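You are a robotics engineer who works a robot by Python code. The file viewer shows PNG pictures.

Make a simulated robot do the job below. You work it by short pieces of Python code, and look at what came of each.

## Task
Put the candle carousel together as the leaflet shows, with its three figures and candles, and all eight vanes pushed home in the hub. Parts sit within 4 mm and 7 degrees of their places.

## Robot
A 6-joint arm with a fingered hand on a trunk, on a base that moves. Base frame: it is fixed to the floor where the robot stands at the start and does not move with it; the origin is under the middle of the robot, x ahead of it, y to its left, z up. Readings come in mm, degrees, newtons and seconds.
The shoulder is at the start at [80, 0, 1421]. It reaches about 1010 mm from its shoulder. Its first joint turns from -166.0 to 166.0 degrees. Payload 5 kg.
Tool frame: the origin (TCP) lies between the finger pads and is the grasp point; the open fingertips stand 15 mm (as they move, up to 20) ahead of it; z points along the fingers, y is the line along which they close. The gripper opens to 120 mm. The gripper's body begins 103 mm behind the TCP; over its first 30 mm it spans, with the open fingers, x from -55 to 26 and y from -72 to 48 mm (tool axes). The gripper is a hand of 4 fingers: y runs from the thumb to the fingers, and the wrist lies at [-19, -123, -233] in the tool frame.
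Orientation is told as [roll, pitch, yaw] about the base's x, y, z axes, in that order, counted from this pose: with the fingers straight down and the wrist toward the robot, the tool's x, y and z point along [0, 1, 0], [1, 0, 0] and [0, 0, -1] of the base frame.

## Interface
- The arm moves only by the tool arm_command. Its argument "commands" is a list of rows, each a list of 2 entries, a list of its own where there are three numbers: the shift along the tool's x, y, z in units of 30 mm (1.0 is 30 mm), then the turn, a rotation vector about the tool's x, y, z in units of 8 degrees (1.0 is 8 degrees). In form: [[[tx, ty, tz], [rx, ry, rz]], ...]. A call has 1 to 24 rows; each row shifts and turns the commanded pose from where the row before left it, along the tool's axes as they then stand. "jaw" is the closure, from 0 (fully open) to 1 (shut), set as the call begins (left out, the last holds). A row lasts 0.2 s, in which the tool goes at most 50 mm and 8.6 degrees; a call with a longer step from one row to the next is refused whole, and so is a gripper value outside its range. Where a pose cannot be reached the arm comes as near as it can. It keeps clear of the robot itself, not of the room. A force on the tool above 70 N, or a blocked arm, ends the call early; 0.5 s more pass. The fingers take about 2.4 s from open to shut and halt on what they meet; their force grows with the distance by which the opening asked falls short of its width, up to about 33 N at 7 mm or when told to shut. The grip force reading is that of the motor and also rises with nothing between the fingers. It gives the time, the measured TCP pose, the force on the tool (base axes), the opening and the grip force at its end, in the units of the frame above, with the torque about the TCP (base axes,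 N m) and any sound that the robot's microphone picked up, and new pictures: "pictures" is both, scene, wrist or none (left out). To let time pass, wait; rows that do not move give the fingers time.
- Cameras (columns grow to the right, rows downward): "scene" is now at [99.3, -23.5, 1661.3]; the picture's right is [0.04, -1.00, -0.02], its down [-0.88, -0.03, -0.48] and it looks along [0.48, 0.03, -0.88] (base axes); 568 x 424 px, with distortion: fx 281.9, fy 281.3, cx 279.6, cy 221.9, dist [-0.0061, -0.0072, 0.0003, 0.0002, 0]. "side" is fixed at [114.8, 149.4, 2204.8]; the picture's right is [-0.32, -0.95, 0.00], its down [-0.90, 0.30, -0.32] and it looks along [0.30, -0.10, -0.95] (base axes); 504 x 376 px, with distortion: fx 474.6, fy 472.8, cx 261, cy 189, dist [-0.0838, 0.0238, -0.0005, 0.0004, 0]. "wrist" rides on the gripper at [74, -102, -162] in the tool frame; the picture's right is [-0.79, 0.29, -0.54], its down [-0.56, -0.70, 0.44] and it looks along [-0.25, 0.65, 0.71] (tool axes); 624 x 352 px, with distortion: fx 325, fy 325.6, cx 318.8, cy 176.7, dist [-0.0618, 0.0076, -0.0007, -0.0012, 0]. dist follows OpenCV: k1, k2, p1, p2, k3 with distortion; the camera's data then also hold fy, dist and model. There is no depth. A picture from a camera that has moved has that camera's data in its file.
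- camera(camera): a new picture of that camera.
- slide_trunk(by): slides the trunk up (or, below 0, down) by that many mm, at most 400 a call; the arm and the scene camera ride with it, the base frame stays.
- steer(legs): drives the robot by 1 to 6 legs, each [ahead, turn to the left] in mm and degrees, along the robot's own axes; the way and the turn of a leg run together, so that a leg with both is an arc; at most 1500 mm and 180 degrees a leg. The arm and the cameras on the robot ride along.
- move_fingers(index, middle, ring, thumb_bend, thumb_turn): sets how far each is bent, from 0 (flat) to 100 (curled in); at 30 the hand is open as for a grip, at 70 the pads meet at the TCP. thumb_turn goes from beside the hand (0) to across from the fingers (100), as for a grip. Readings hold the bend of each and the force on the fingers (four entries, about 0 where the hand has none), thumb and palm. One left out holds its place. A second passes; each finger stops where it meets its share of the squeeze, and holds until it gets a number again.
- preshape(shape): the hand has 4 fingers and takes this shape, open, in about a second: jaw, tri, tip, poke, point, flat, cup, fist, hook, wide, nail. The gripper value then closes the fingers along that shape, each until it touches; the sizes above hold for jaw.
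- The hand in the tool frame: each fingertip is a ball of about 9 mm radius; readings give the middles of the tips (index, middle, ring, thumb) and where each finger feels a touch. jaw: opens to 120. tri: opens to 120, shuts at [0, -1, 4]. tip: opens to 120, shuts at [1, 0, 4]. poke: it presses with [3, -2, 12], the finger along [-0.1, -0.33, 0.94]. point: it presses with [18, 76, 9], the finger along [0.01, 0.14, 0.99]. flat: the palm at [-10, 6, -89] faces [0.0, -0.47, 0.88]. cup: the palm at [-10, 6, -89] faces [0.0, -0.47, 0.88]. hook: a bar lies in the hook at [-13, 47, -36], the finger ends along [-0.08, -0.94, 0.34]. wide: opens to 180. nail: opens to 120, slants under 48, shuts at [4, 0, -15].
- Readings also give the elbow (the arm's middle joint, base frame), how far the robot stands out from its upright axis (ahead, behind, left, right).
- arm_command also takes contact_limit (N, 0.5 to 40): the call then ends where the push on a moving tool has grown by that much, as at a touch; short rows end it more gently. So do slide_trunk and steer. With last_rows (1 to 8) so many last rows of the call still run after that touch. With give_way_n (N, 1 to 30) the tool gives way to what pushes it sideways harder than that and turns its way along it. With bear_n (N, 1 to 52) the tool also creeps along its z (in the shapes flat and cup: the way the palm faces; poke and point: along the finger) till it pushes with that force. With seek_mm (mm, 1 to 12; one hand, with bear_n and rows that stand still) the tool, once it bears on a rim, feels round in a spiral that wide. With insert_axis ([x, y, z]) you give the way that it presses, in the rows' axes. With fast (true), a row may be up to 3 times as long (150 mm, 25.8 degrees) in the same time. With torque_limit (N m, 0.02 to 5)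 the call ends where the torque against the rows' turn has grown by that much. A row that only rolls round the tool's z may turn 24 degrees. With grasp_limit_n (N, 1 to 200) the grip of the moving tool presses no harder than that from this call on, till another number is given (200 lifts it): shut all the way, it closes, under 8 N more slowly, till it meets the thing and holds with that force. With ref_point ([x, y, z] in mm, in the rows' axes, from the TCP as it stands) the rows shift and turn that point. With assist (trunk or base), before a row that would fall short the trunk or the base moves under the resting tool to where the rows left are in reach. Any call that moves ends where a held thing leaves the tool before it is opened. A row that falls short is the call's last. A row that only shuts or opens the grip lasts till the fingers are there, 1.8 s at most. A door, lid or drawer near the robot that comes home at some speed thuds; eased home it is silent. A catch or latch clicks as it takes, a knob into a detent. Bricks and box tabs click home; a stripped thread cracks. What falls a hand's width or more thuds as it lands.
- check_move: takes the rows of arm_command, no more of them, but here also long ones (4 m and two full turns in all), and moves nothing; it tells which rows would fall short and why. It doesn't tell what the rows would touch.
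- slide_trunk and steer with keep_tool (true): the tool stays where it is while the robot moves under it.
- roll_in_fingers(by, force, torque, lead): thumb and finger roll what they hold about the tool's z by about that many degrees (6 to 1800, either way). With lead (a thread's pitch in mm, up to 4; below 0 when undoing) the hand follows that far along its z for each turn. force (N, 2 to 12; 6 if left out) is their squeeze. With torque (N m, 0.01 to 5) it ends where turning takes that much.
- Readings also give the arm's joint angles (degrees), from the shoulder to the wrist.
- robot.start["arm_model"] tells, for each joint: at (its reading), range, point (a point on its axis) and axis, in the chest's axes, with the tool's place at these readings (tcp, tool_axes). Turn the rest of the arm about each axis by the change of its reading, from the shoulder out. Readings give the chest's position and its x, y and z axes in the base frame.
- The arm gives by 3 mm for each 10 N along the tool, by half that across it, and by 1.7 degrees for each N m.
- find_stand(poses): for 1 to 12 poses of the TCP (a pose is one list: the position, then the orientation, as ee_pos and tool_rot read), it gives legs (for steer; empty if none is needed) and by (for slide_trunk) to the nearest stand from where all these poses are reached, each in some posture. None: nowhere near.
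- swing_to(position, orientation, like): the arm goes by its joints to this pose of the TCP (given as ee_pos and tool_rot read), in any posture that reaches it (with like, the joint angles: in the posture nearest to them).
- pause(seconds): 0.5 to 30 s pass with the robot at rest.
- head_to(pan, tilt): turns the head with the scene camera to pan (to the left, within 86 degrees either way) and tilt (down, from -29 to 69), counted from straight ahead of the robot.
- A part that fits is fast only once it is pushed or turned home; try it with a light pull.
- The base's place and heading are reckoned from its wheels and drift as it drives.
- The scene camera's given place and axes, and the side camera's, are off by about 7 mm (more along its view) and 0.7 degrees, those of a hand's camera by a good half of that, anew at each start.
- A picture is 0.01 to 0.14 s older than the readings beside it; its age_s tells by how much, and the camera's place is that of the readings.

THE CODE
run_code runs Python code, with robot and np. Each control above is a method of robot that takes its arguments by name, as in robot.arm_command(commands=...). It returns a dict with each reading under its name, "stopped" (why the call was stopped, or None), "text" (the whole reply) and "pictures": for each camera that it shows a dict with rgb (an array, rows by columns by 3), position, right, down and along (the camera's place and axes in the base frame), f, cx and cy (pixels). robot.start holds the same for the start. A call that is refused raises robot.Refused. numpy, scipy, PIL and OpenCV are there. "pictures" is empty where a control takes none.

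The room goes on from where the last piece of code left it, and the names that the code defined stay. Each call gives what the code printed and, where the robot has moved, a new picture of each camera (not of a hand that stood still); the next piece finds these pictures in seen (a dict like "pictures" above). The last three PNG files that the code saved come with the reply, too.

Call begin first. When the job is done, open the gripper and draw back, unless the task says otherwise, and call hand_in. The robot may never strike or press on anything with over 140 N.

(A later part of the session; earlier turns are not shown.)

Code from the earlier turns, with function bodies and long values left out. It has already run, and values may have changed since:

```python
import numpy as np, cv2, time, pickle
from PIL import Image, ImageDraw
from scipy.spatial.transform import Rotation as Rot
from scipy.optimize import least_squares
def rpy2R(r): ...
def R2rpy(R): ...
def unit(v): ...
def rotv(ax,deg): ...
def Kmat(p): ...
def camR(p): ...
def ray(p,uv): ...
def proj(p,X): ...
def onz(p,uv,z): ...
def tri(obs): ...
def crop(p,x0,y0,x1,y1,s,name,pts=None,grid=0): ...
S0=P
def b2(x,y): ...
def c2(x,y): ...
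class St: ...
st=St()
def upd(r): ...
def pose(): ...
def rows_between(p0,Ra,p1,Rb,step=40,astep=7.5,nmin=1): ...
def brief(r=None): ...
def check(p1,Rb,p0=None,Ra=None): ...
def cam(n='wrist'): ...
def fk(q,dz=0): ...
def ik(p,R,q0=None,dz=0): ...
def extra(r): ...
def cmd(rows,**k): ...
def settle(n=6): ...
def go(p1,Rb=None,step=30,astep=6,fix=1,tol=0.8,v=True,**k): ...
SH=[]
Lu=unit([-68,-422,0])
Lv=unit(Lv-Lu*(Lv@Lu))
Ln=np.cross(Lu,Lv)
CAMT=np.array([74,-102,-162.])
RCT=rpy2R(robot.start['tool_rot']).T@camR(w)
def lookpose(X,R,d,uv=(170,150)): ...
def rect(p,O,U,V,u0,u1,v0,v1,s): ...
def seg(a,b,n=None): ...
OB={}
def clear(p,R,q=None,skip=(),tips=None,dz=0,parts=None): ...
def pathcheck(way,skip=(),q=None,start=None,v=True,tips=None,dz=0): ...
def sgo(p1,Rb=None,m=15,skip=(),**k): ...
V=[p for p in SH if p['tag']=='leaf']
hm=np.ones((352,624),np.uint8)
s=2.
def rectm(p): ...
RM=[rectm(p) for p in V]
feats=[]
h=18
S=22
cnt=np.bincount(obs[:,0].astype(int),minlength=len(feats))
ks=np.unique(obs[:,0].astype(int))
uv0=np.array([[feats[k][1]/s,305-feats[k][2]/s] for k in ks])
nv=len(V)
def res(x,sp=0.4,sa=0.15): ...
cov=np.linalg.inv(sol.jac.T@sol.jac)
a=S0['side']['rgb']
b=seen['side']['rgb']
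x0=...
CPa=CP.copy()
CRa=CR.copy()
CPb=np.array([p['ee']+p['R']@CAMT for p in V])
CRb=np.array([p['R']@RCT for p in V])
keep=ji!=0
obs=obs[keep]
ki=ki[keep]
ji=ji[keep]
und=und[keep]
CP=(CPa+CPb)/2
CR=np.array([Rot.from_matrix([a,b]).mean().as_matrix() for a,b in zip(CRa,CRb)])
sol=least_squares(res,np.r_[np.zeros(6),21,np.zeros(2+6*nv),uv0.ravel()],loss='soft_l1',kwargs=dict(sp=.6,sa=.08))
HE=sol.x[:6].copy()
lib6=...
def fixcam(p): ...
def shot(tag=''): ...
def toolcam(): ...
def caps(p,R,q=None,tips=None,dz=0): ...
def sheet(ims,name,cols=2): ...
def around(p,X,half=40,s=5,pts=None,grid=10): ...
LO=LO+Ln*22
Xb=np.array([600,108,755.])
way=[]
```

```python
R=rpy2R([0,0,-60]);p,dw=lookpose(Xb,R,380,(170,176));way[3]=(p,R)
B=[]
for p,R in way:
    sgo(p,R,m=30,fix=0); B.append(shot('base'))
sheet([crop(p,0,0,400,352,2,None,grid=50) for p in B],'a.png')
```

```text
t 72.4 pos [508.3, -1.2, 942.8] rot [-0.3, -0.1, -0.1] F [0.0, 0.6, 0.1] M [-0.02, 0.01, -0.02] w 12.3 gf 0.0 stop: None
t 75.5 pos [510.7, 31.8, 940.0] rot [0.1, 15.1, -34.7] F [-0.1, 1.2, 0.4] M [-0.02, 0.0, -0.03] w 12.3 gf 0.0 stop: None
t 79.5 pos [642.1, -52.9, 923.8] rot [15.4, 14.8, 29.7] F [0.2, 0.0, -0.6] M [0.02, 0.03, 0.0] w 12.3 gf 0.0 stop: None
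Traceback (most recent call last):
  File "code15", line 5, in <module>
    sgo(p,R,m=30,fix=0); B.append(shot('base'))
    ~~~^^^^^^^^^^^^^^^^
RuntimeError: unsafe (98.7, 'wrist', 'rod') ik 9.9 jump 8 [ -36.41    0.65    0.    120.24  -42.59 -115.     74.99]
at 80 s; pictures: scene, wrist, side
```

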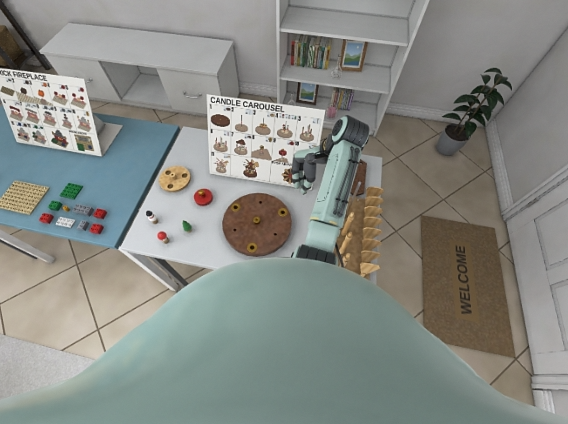

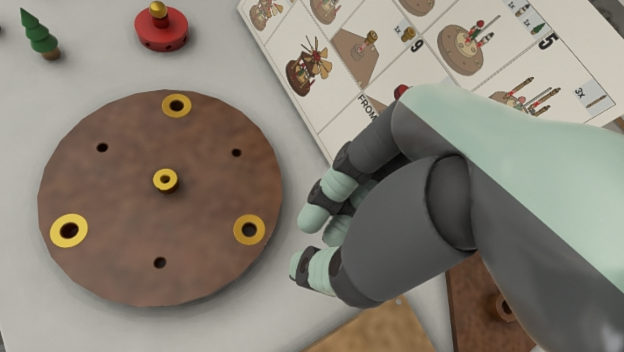

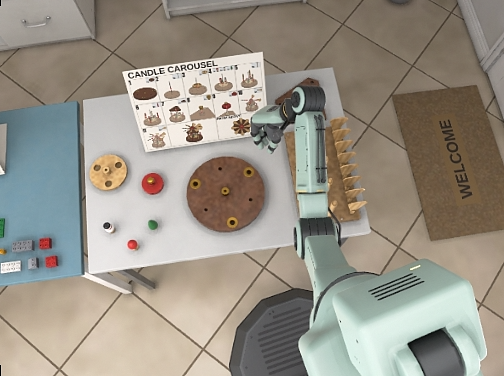

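```python
def views(lst,tag,m=30,uv=(170,176),run=True):
    way=[]
    for X,rp,d in lst:
        R=rpy2R(rp);p,dw=lookpose(X,R,d,uv);way.append((p,R))
    o=pathcheck(way,v=not run)
    if not run: return
    bad=[(i,a[:3]) for i,a in enumerate(o) if a[0][0]<m or a[1]>1.5 or a[2]>35]
    if bad: print('bad',bad); return
    out=[]
    for p,R in way:
        go(p,R,fix=0,v=False); out.append(shot(tag))
    brief();return out
OB['figs']=np.vstack([seg([x,y,740],[x,y,830]) for x,y in((600,485),(525,425),(570,360))])
Xf=np.array([570,420,780.]);Xd=np.array([750,390,760.])
lst=[(Xb,[0,-15,-55],380),(Xb,[0,-25,0],380),(Xf,[0,-10,-30],360),(Xf,[20,-20,10],360),(Xf,[0,0,30],360),(Xd,[0,-10,30],360),(Xd,[0,-15,0],360),(Xd,[10,-30,-20],360)]
views(lst,'left',run=False)
```

```text
[439.14 141.81 898.98] [  0. -15. -55.] clear (100.0, 'wrist', 'rod') ikerr 0.0 jump 10 [ -50.42   -1.46    0.    111.81  -56.77 -113.93   82.6 ]
[456.86  -4.37 875.96] [  0. -25.   0.] clear (108.1, 'th', 'table') ikerr 0.0 jump 36 [  8.47 -32.07   0.   125.55  14.27 -31.97 -16.13]
[432.93 371.71 918.33] [  0. -10. -30.] clear (111.1, 'th', 'table') ikerr 0.0 jump 25 [ -66.23   15.55    0.     96.12  -50.75 -108.73   77.73]
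[497.52 248.91 855.69] [ 20. -20.  10.] clear (89.2, 'th', 'table') ikerr 0.0 jump 21 [-26.7  -15.93   0.   111.96   2.26 -35.55  18.86]
[565.33 289.88 932.65] [ 0.  0. 30.] clear (94.3, 'f0', 'figs') ikerr 0.0 jump 11 [-29.37  11.66   0.   108.95   0.13 -83.15  -0.7 ]
[723.28 247.15 898.33] [  0. -10.  30.] clear (106.5, 'f0', 'figs') ikerr 0.0 jump 5 [-16.64  21.66   0.    84.09  11.15 -59.52 -15.05]
[643.74 279.65 889.56] [  0. -15.   0.] clear (99.2, 'th', 'figs') ikerr 0.0 jump 11 [-34.9   11.41   0.    94.74 -30.72 -62.86  38.11]
[585.9  305.87 839.04] [ 10. -30. -20.] clear (35.6, 'th', 'figs') ikerr 0.0 jump 18 [-50.37   6.31   0.    82.77 -65.99 -63.52  89.07]
at 80 s; pictures: none, as the robot has not moved
```

```python
lst=[(Xb,[0,-15,-50],380),(Xb,[0,-15,-5],400),(Xf,[0,-10,-30],360),(Xf,[20,-20,10],380),(Xf,[0,0,30],360),(Xd,[0,-10,30],360),(Xd,[0,-15,0],360),(Xd,[5,-25,-15],380)]
A=views(lst,'left')
B+=A[:2]
sheet([crop(p,0,0,400,352,1.6,None,grid=50) for p in B],'a.png',3)
sheet([crop(p,0,0,400,352,1.6,None,grid=50) for p in A[2:]],'b.png',3)
```

```text
>> out of reach, approached as far as the arm can: row 4 (row 4: the arm would meet the robot's body; short by 12.0 mm and 5.0 degrees)
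t 89.8 pos [443.7, 81.6, 905.3] rot [0.0, -15.0, -32.2] F [-0.3, 0.4, 0.2] M [-0.01, 0.0, -0.03] w 12.3 gf 0.0 stop: None
Traceback (most recent call last):
  File "code17", line 3, in <module>
    A=views(lst,'left')
  File "code16", line 12, in views
    go(p,R,fix=0,v=False); out.append(shot(tag))
    ~~^^^^^^^^^^^^^^^^^^^
RuntimeError: fell short 77.5
at 90 s; pictures: scene, wrist, side
```

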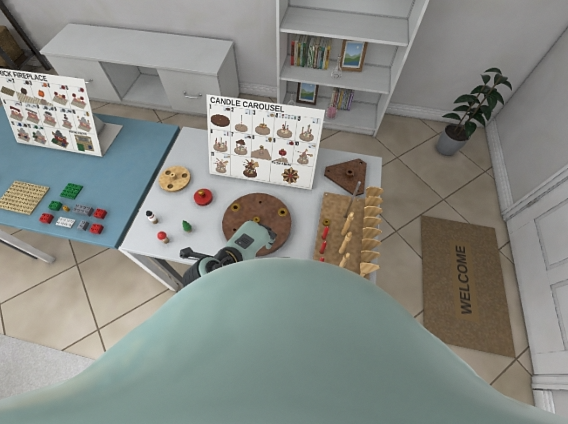

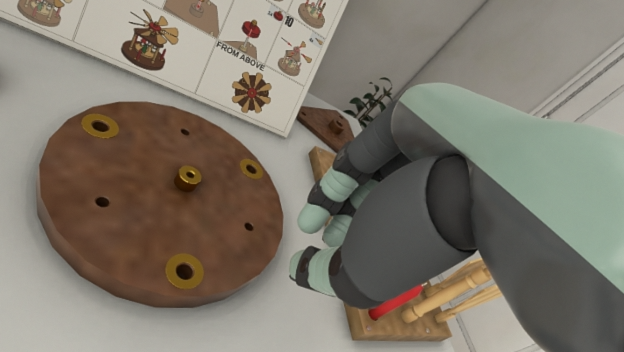

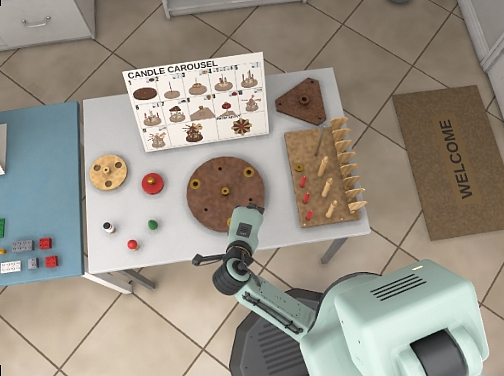

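```python
B.append(SH[-1]); B.append(shot('base'))
def rcheck(way):
    p0,Ra=pose();rows=[]
    for p1,Rb in way:
        rows+=rows_between(p0,Ra,p1,Rb,step=5000,astep=170);p0,Ra=np.array(p1,float),Rb
    t=robot.check_move(commands=rows)['text']
    return t.startswith('every row is in reach'),t.split('\nfingertips')[0]
def sgo(p1,Rb=None,m=15,skip=(),**k):
    if Rb is None: Rb=pose()[1]
    (b,e,j,q),=pathcheck([(p1,Rb)],skip,v=False)
    if b[0]<m or e>1.5 or j>35: raise RuntimeError('unsafe %s ik %.1f jump %.0f %s'%(b,e,j,q))
    ok,t=rcheck([(p1,Rb)])
    if not ok: raise RuntimeError(t)
    return go(p1,Rb,**k)
def views(lst,tag,m=30,uv=(170,176),run=True):
    way=[]
    for X,rp,d in lst:
        R=rpy2R(rp);p,dw=lookpose(X,R,d,uv);way.append((p,R))
    o=pathcheck(way,v=not run);ok,t=rcheck(way)
    if not run: print(t);return
    bad=[(i,a[:3]) for i,a in enumerate(o) if a[0][0]<m or a[1]>1.5 or a[2]>35]
    if bad or not ok: raise RuntimeError('bad %s %s'%(bad,t))
    out=[]
    for p,R in way:
        go(p,R,fix=0,v=False); out.append(shot(tag))
    brief();return out
lst=[(Xf,[0,-10,-30],360),(Xf,[10,-5,10],380),(Xf,[0,0,30],360),(Xd,[0,-10,30],360),(Xd,[0,-15,0],360),(Xd,[5,-25,-15],380)]
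A=views(lst,'left')
sheet([crop(p,0,0,400,352,1.6,None,grid=50) for p in B],'a.png',3)
sheet([crop(p,0,0,400,352,1.6,None,grid=50) for p in A],'b.png',3)
```

```text
t 109.2 pos [585.6, 302.7, 870.7] rot [4.9, -25.0, -14.9] F [0.1, -0.4, 0.1] M [0.0, -0.02, 0.01] w 12.3 gf 0.0 stop: None
at 109 s; pictures: scene, wrist, side, a.png, b.png
```

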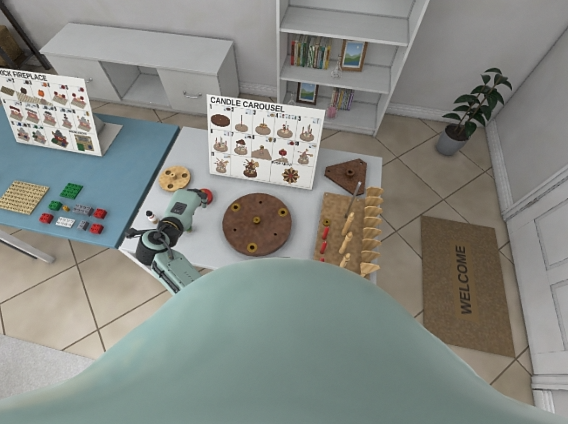

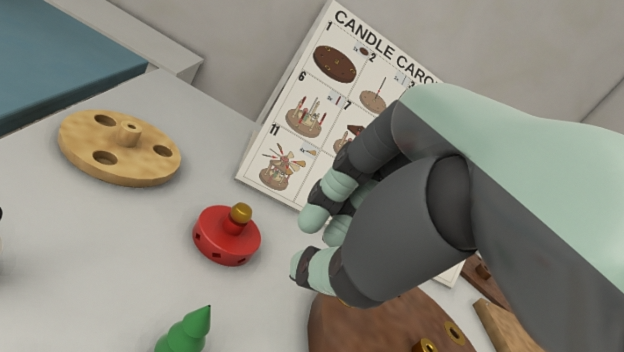

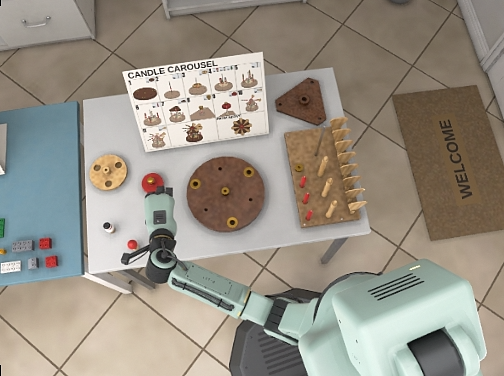

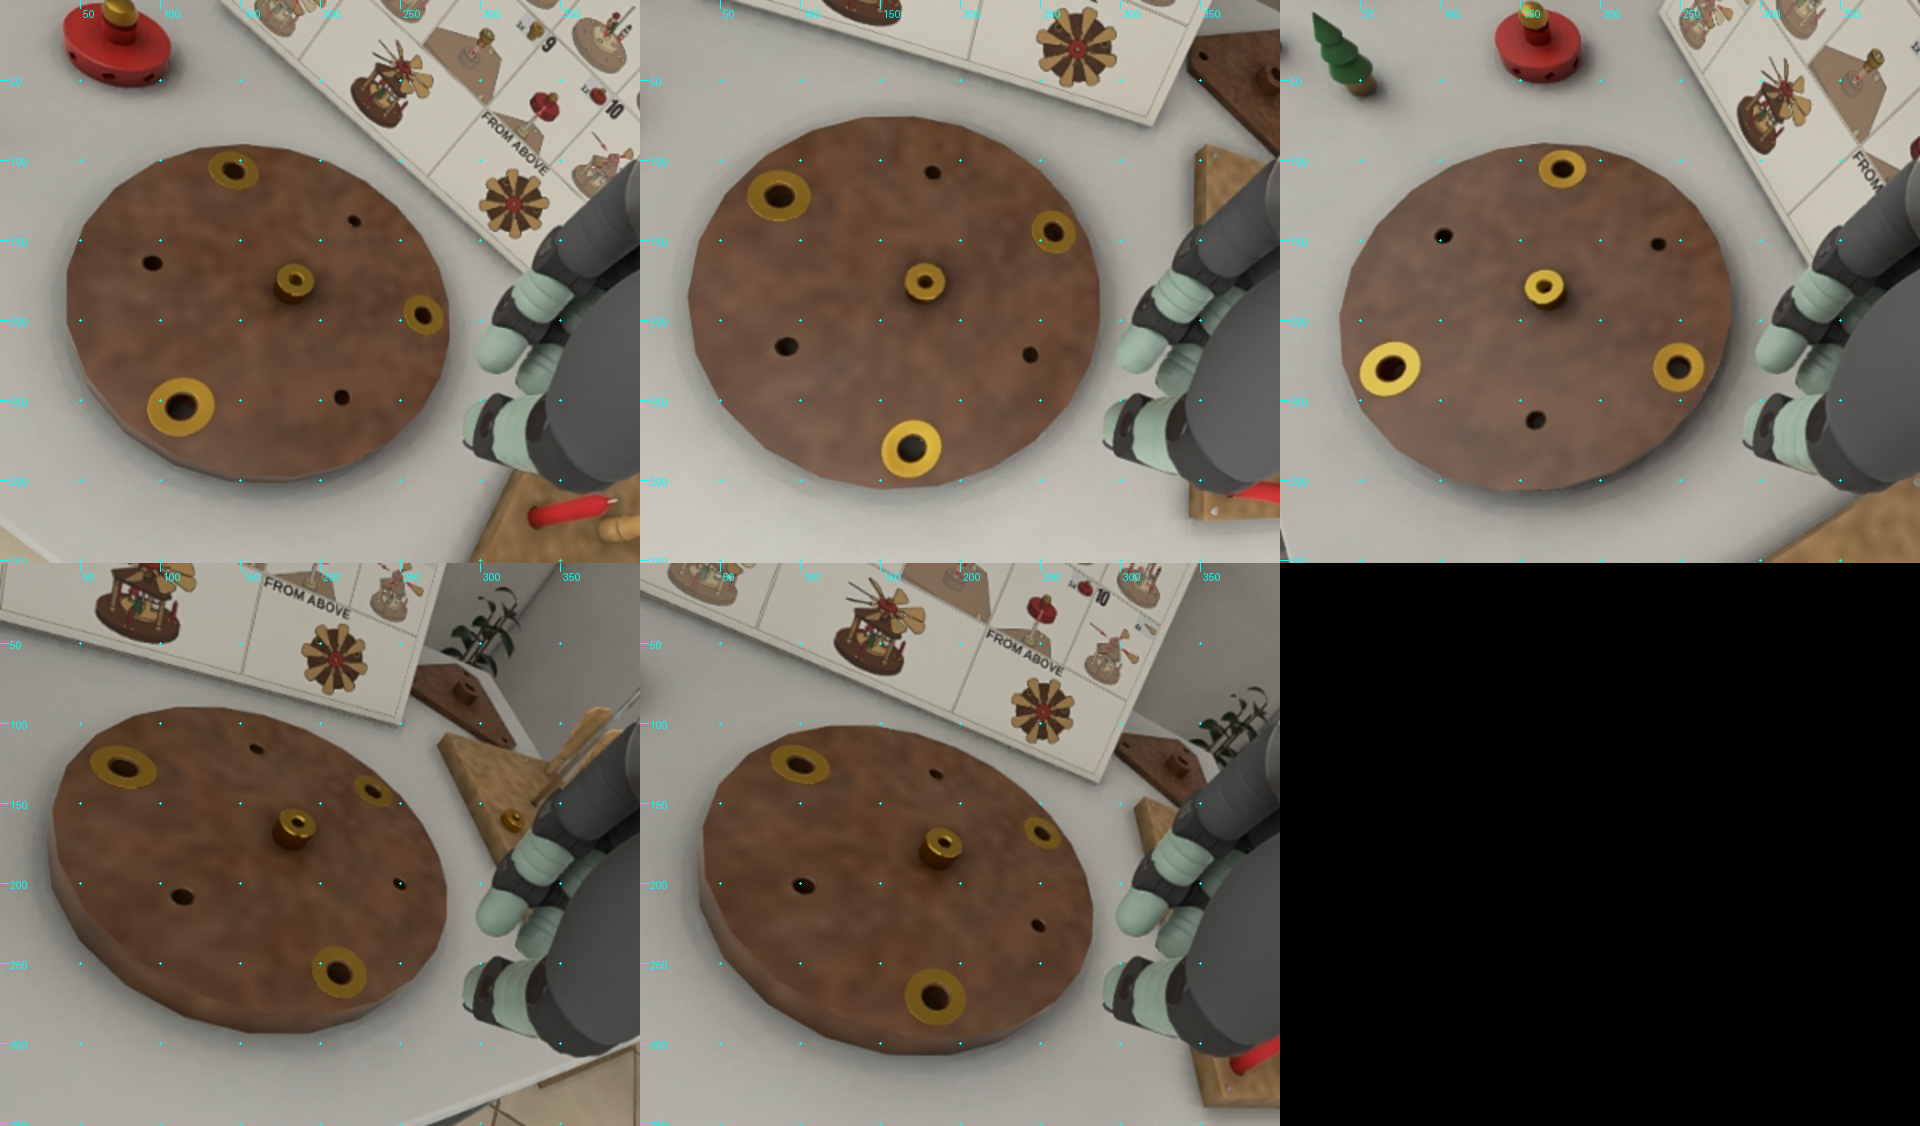

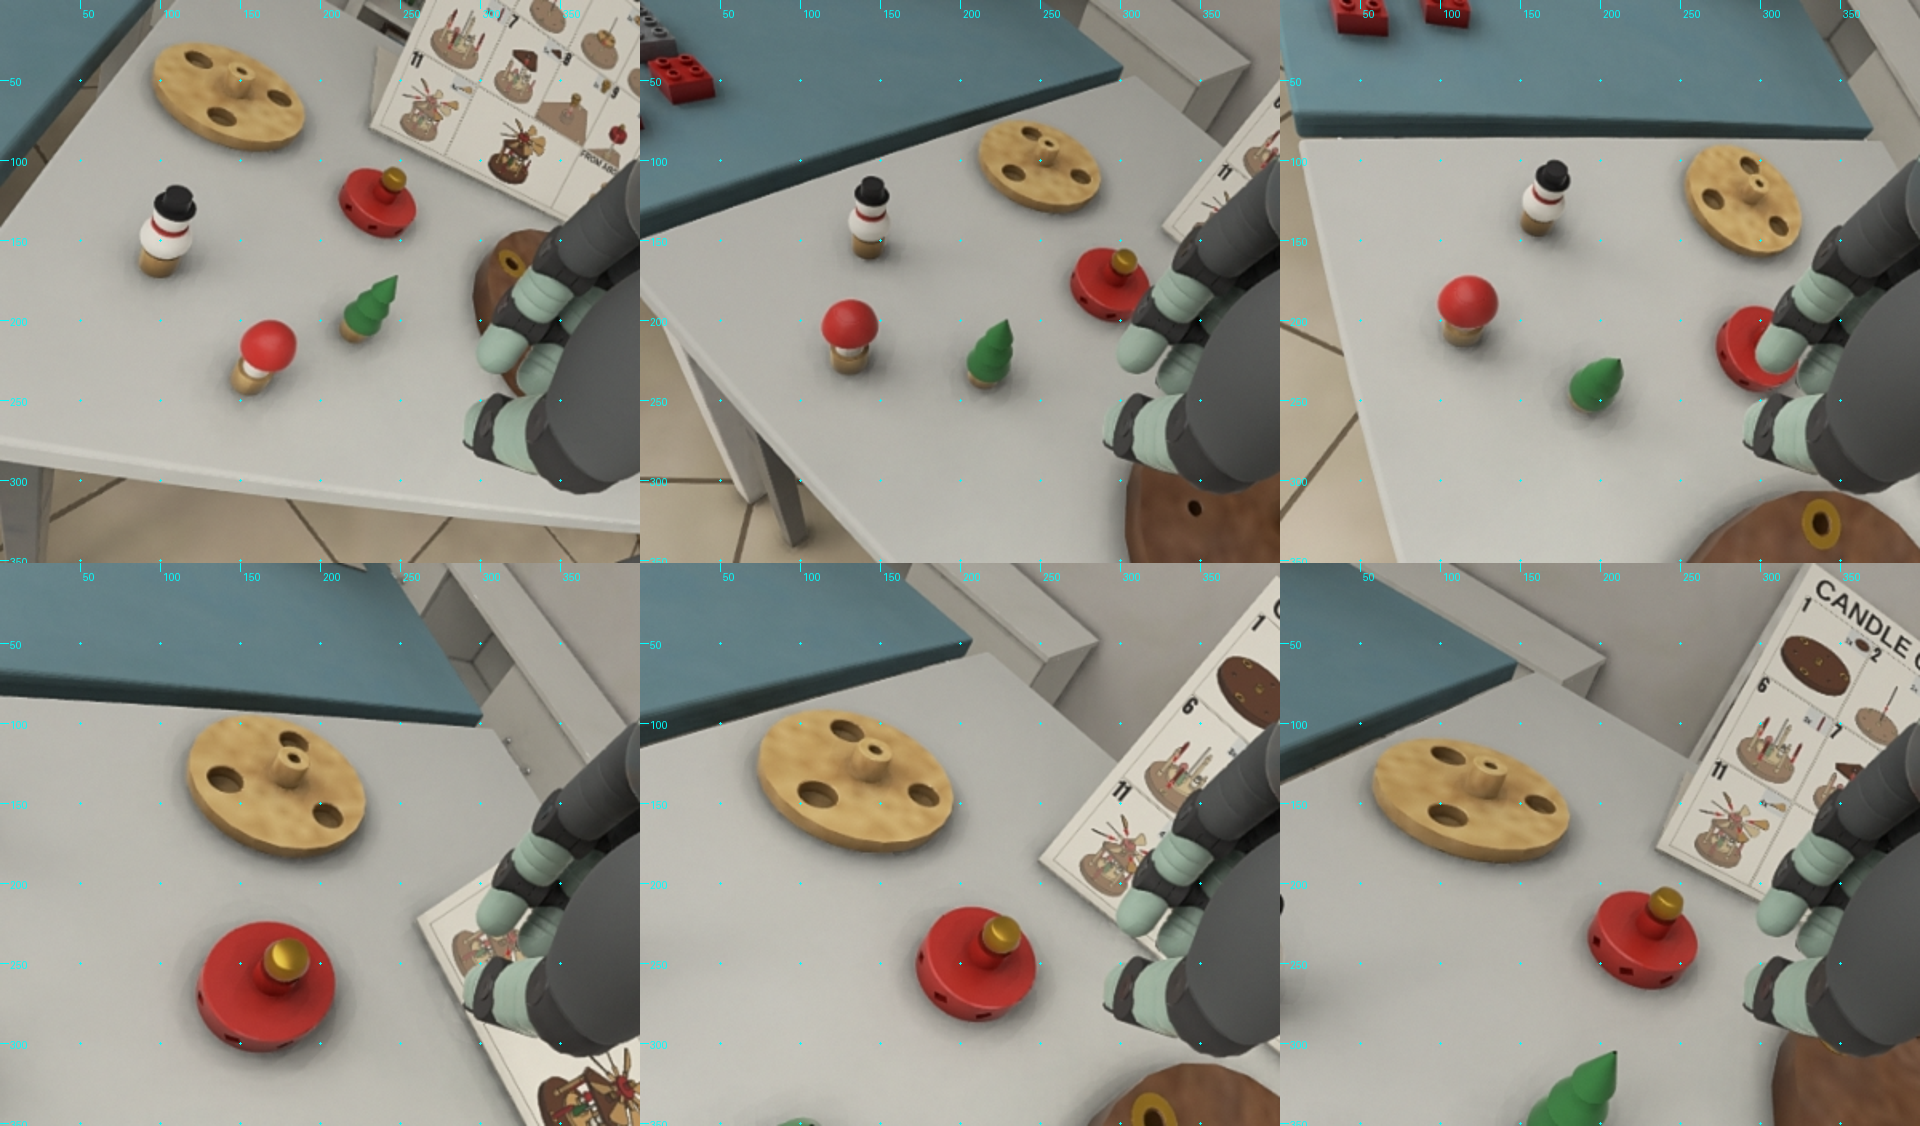

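```python
def sh(x,y,s=1.6,w=640,h=563): 
    return (int(y//h)*3+int(x//w)),((x%w)/s-.5,(y%h)/s-.5)
def T3(Vs,pts,**k):
    o=[sh(*a,**k) for a in pts];return tri([(Vs[i],uv) for i,uv in o])
F={}
for k,pts in {'C':[(295,279),(925,282),(1544,286),(298,822),(944,842)],'cupL':[(234,170),(779,195),(1562,169),(123,767),(800,765)],'cupR':[(423,315),(1053,232),(1678,367),(373,791),(1042,833)],
 'cupN':[(181,406),(911,448),(1390,368),(339,972),(935,996)],'hF':[(354,221),(933,173),(1658,244),(257,749),(936,774)],'hL':[(152,263),(786,346),(1443,236),(182,897),(803,886)],'hR':[(342,397),(1030,354),(1536,420),(399,884),(1038,925)]}.items():
    X,e=T3(B,pts);F[k]=X;print(k,X,e)
for k,pts in {'disc':[(241,71),(1048,143),(1759,183),(293,758),(875,749),(1490,765)],'d1':[(198,59),(1031,133),(1749,165),(846,730),(1447,756)],'d2':[(221,116),(1013,173),(1712,198),(224,779),(818,794),(1447,815)],'d3':[(280,98),(1080,176),(1778,225),(327,815),(923,795),(1540,804)],
 'hubknob':[(394,179),(1124,261),(286,960),(1001,935),(1666,904)],'tree':[(396,276),(1007,320),(1620,359),(1615,1052)],'mush':[(268,345),(850,324),(1468,301)],'snow':[(177,195),(872,184),(1554,168)],'leafBL':[(370,127),(1162,228),(417,918),(1038,861),(1656,849)]}.items():
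    X,e=T3(A,pts);F[k]=X;print(k,X,e)
lib7=r'''
from scipy.ndimage import map_coordinates
def sample(img,uv):
    return np.stack([map_coordinates(img[...,c].astype(float),[uv[...,1],uv[...,0]],order=1,mode='nearest') for c in range(3)],-1)
def edges(p,uv,nrm,w=3,thr=6):
    t=np.arange(-w-.5,w+.51,.25)
    S=sample(p['rgb'],uv[:,None]+t[None,:,None]*nrm[:,None])
    g=np.linalg.norm(S[:,4:]-S[:,:-4],axis=-1);tt=t[2:-2]
    i=g.argmax(1);gm=g.max(1)
    W=np.clip(g-.6*gm[:,None],0,None)*(np.abs(tt[None]-tt[i][:,None])<1.3)
    off=(W*tt).sum(1)/(W.sum(1)+1e-9)
    ok=(gm>thr)&(i>0)&(i<len(tt)-1)&(uv[:,0]>3)&(uv[:,1]>3)&(uv[:,0]<p['rgb'].shape[1]-4)&(uv[:,1]<p['rgb'].shape[0]-4)
    return uv+off[:,None]*nrm,ok
def circ(c,r,n=32,a0=0,a1=360,Rm=None):
    a=np.radians(np.linspace(a0,a1,n,endpoint=False));X=np.c_[r*np.cos(a),r*np.sin(a),0*a];T=np.c_[-np.sin(a),np.cos(a),0*a]
    if Rm is not None:X=X@Rm.T;T=T@Rm.T
    return X+c,T
def fitmodel(model,x0,Vs,ws=(4,2.5,1.5),prior=None,masks=None,thr=6,v=True):
    """model(x,p)->(points,tangents)"""
    x=np.array(x0,float)
    for w in ws:
        D=[]
        for j,p in enumerate(Vs):
            X,T=model(x,p);uv=proj(p,X);t=proj(p,X+T*.1)-uv;t/=np.linalg.norm(t,axis=1)[:,None]+1e-12;n=np.c_[t[:,1],-t[:,0]]
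            e,ok=edges(p,uv,n,w,thr)
            if masks is not None:
                ok&=masks[np.clip(uv[:,1].astype(int),0,351),np.clip(uv[:,0].astype(int),0,623)]>0
            D.append((e,n,ok))
        def f(x,split=False):
            o=[((proj(p,model(x,p)[0])-e)*n).sum(1)[ok] for p,(e,n,ok) in zip(Vs,D)]
            if split:return o
            if prior is not None:o.append((x-x0)/np.array(prior,float)*.3)
            return np.concatenate(o)
        x=least_squares(f,x,loss='soft_l1',f_scale=.4,diff_step=None,x_scale=1.).x
    if v:print('fit',x,'med',[round(float(np.median(np.abs(a))),2) if len(a) else None for a in f(x,True)])
    return x
'''
open('lib7.py','w').write(lib7); exec(lib7)
for k,r in (('C',11),('cupL',18),('cupR',18),('cupN',18),('hF',5),('hL',5),('hR',5)):
    print(k,end=' ');x=fitmodel(lambda x,p:circ(x[:3],x[3]),np.r_[F[k],r],B[:4]);F[k]=x[:3]
    if k[:3]=='cup' or k=='C': print('   inner',end=' ');fitmodel(lambda y,p:circ(x[:3],y[0]),[8.5 if k!='C' else 4],B[:3],ws=(2,1.5))
```

```text
C [596.09  99.13 781.91] [0.77 0.53 0.73 0.72 0.41]
cupL [655.14 182.74 766.31] [0.38 1.25 0.77 0.56 0.14]
cupR [638.77   6.85 766.82] [0.81 1.   0.91 0.44 0.54]
cupN [494.57 108.52 766.45] [0.5  0.93 0.37 0.67 0.26]
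hF [679.46  91.62 766.04] [1.   0.57 0.74 0.64 0.51]
hL [560.69 175.6  765.48] [0.55 1.15 0.47 0.79 0.35]
hR [548.05  30.34 765.35] [0.64 0.87 0.56 0.46 0.54]
disc [790.61 446.5  776.29] [0.59 0.88 0.96 0.52 0.86 0.18]
d1 [815.67 477.78 755.5 ] [1.01 0.41 0.73 0.79 1.07]
d2 [750.15 454.1  754.28] [1.17 0.54 1.52 0.39 1.17 0.35]
d3 [803.1  407.53 755.32] [0.88 0.46 1.25 0.86 0.3  0.37]
hubknob [705.46 315.36 782.84] [0.67 0.66 0.34 0.38 0.52]
tree [565.99 347.94 815.16] [0.65 0.26 0.23 0.58]
mush [519.23 421.72 786.87] [0.92 0.37 0.75]
snow [595.92 479.9  810.94] [0.76 0.68 0.88]
leafBL [825.54 309.65 744.33] [1.37 1.13 1.14 0.69 0.59]
C fit [596.29  98.68 781.04  12.  ] med [0.3, 0.51, 0.22, 0.45]
   inner fit [4.56] med [0.52, 0.45, 0.44]
cupL fit [654.84 182.04 766.88  17.04] med [0.32, 0.87, 0.18, 0.31]
   inner fit [7.85] med [0.74, 0.55, 0.32]
cupR fit [639.14   6.07 766.31  17.09] med [0.27, 0.52, 0.27, 0.28]
   inner fit [7.88] med [0.57, 0.5, 0.4]
cupN fit [494.35 107.94 766.45  16.96] med [0.26, 0.61, 0.22, 0.54]
   inner fit [8.3] med [0.24, 0.6, 0.43]
hF fit [679.91  91.22 765.12   5.22] med [0.33, 0.58, 0.31, 0.3]
hL fit [560.42 174.91 765.42   5.36] med [0.21, 0.63, 0.25, 0.26]
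hR fit [547.57  30.09 764.84   5.49] med [0.23, 0.39, 0.32, 0.38]
at 109 s; pictures: none, as the robot has not moved
```

```python
ZT=741.
OB['rod']=seg([625,-225,740],[625,-225,990])
Xr=np.array([520,-190,820.])
sgo([600,200,950],rpy2R([0,-15,-30]),fix=0)
lst=[([540,-190,830],[10,-25,-60],420),([640,-220,880],[10,-30,-50],380),([620,-220,870],[10,-25,-25],400)]
views(lst,'rack',run=False)
```

```text
t 112.0 pos [598.6, 196.8, 949.1] rot [-0.1, -14.9, -30.5] F [-0.2, 0.1, 0.2] M [-0.01, 0.01, 0.0] w 12.3 gf 0.1 stop: None
[ 327.23 -121.98  953.47] [ 10. -25. -60.] clear (103.5, 'f0', 'posts') ikerr 0.0 jump 5 [-19.47 -44.25   0.   141.74 -59.83 -76.15  84.66]
[ 441.26 -201.27  968.89] [ 10. -30. -50.] clear (35.1, 'th', 'posts') ikerr 0.0 jump 14 [ 23.31 -28.29   0.   135.19 -24.95 -42.6   35.52]
[ 423.09 -288.42  982.2 ] [ 10. -25. -25.] clear (45.1, 'th', 'posts') ikerr 0.0 jump 30 [ 64.94 -10.88   0.   128.55  45.13 -71.94 -34.31]
would fall short: row 1, 2, 3 (row 1: the arm would meet the robot's body; short by 193.0 mm and 14.0 degrees; another posture of the arm reaches the last pose; with assist the robot looks for a place from which the rows are in reach)
at 112 s; pictures: scene, wrist, side
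```

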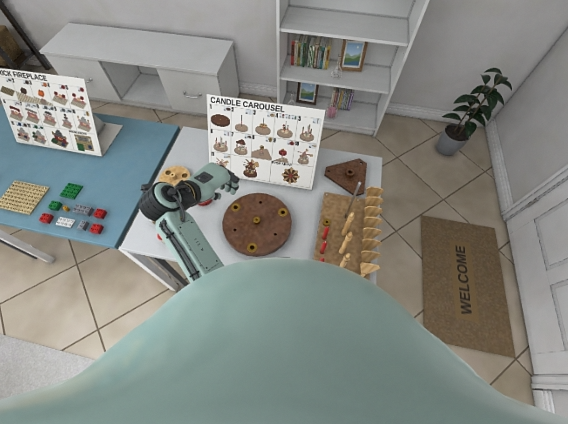

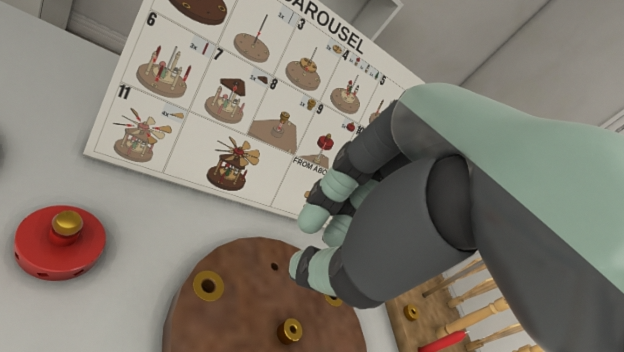

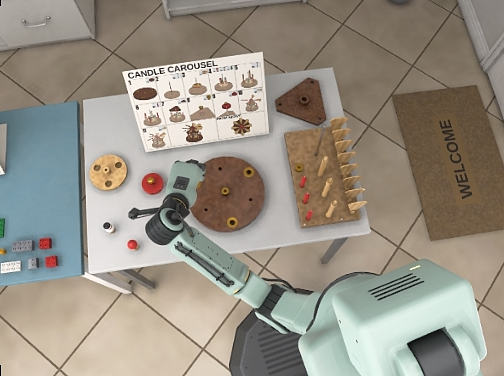

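```python
lib8=r'''
def okq(q): 
    return q[1]>-3 and abs(q[5])<111 and abs(q[5])>15 and 8<q[3]<140 and abs(q[4])<155 and abs(q[6])<160
def findview(X,dirs,drange=(280,400),m=35,N=150,seed=0,q0=None,skip=(),ur=(80,230),vr=(110,250)):
    """for each wanted view direction give a reachable pose"""
    rng=np.random.default_rng(seed);out=[]
    q=np.array(st.r['joint angles']) if q0 is None else q0;start=pose()
    for dw in dirs:
        dw=unit(dw);c=[]
        for i in range(N):
            uv=(rng.uniform(*ur),rng.uniform(*vr));dc=RCT@unit([(uv[0]-318.8)/325,(uv[1]-176.7)/325,1]);d=rng.uniform(*drange)
            R1=Rot.align_vectors([dw],[dc])[0].as_matrix();R=rotv(dw,rng.uniform(-180,180))@R1
            ang=np.degrees(Rot.from_matrix(start[1].T@R).magnitude())
            if ang>110: continue
            p=np.array(X)-dw*d-R@CAMT
            if clear(p,R,skip=skip)[0]<m: continue
            q2,e=ik(p,R,q)
            if e>.5 or not okq(q2) or clear(p,R,q2,skip=skip)[0]<m: continue
            c.append((d*.5+np.abs(q2-q).max(),p,R,q2))
        c.sort(key=lambda a:a[0]);got=False
        for _,p,R,q2 in c[:8]:
            (b,e,j,q3),=pathcheck([(p,R)],skip,q=q,start=start,v=False)
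            if b[0]>=m-5 and e<1 and j<35 and rcheck(out+[(p,R)])[0]:
                out.append((p,R));q=q3;start=(p,R);got=True;print('view',dw,p,R2rpy(R),b,q3);break
        if not got: print('none for',dw,len(c))
    return out
def runviews(way,tag):
    out=[]
    for p,R in way:
        go(p,R,fix=0,v=False); out.append(shot(tag))
    brief();return out
def dirv(az,el): return np.array([np.cos(np.radians(el))*np.cos(np.radians(az)),np.cos(np.radians(el))*np.sin(np.radians(az)),-np.sin(np.radians(el))])
'''
open('lib8.py','w').write(lib8); exec(lib8)
t=time.time()
way=findview([540,-190,830],[dirv(-90,25),dirv(-120,30),dirv(-70,45),dirv(-90,70)],(330,450))
print(time.time()-t)
```

```text
view [ 0.   -0.91 -0.42] [530.19 -94.51 981.67] [-58.74 -17.98 -33.06] (114.6, 'f0', 'posts') [ -20.4     8.49    0.     97.33  -80.48 -100.41   20.15]
view [-0.43 -0.75 -0.5 ] [ 630.19 -138.88  988.33] [-70.39  12.85 -45.26] (57.7, 'f1', 'rod') [  -7.52   38.58    0.     56.24  -67.   -107.98    4.31]
view [ 0.24 -0.66 -0.71] [ 573.82 -125.12  992.79] [-62.24  38.52  13.81] (59.3, 'f1', 'rod') [ -8.6   10.51   0.   111.09 -43.29 -94.8  -60.11]
view [ 0.   -0.34 -0.94] [ 643.55 -170.92 1000.92] [-28.29  44.02  47.42] (35.5, 'th', 'rod') [   6.77   28.35    0.     97.1   -16.23 -107.69  -80.12]
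16.912140130996704
at 112 s; pictures: scene, wrist, side
```

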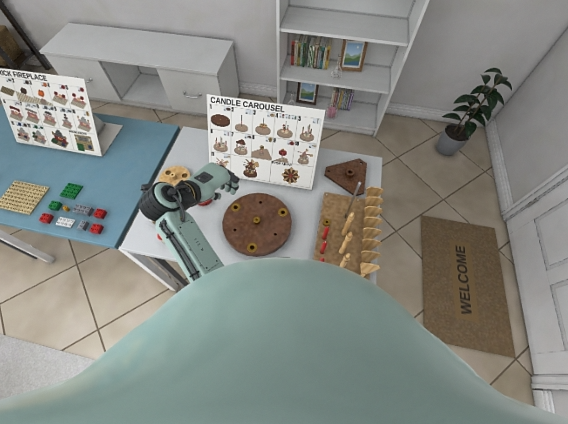

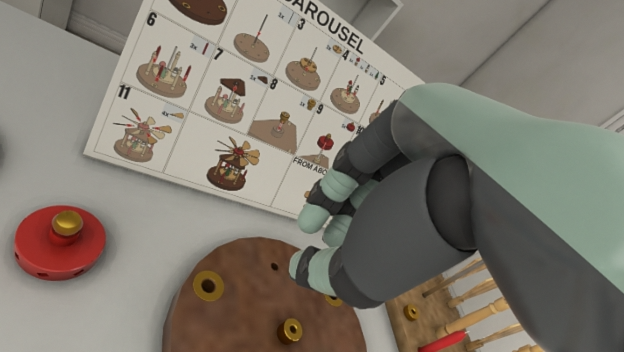

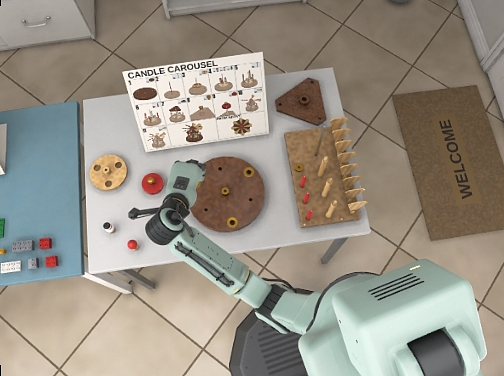

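```python
K=runviews(way[:3],'rack')
for i,p in enumerate(K): crop(p,0,0,420,352,3,'abc'[i]+'.png',grid=25)
```

```text
t 122.7 pos [571.7, -126.8, 995.3] rot [-61.9, 38.6, 14.4] F [0.2, -0.1, 0.6] M [0.03, -0.01, -0.01] w 12.3 gf 0.0 stop: None
at 123 s; pictures: scene, wrist, side, a.png, b.png, c.png
```

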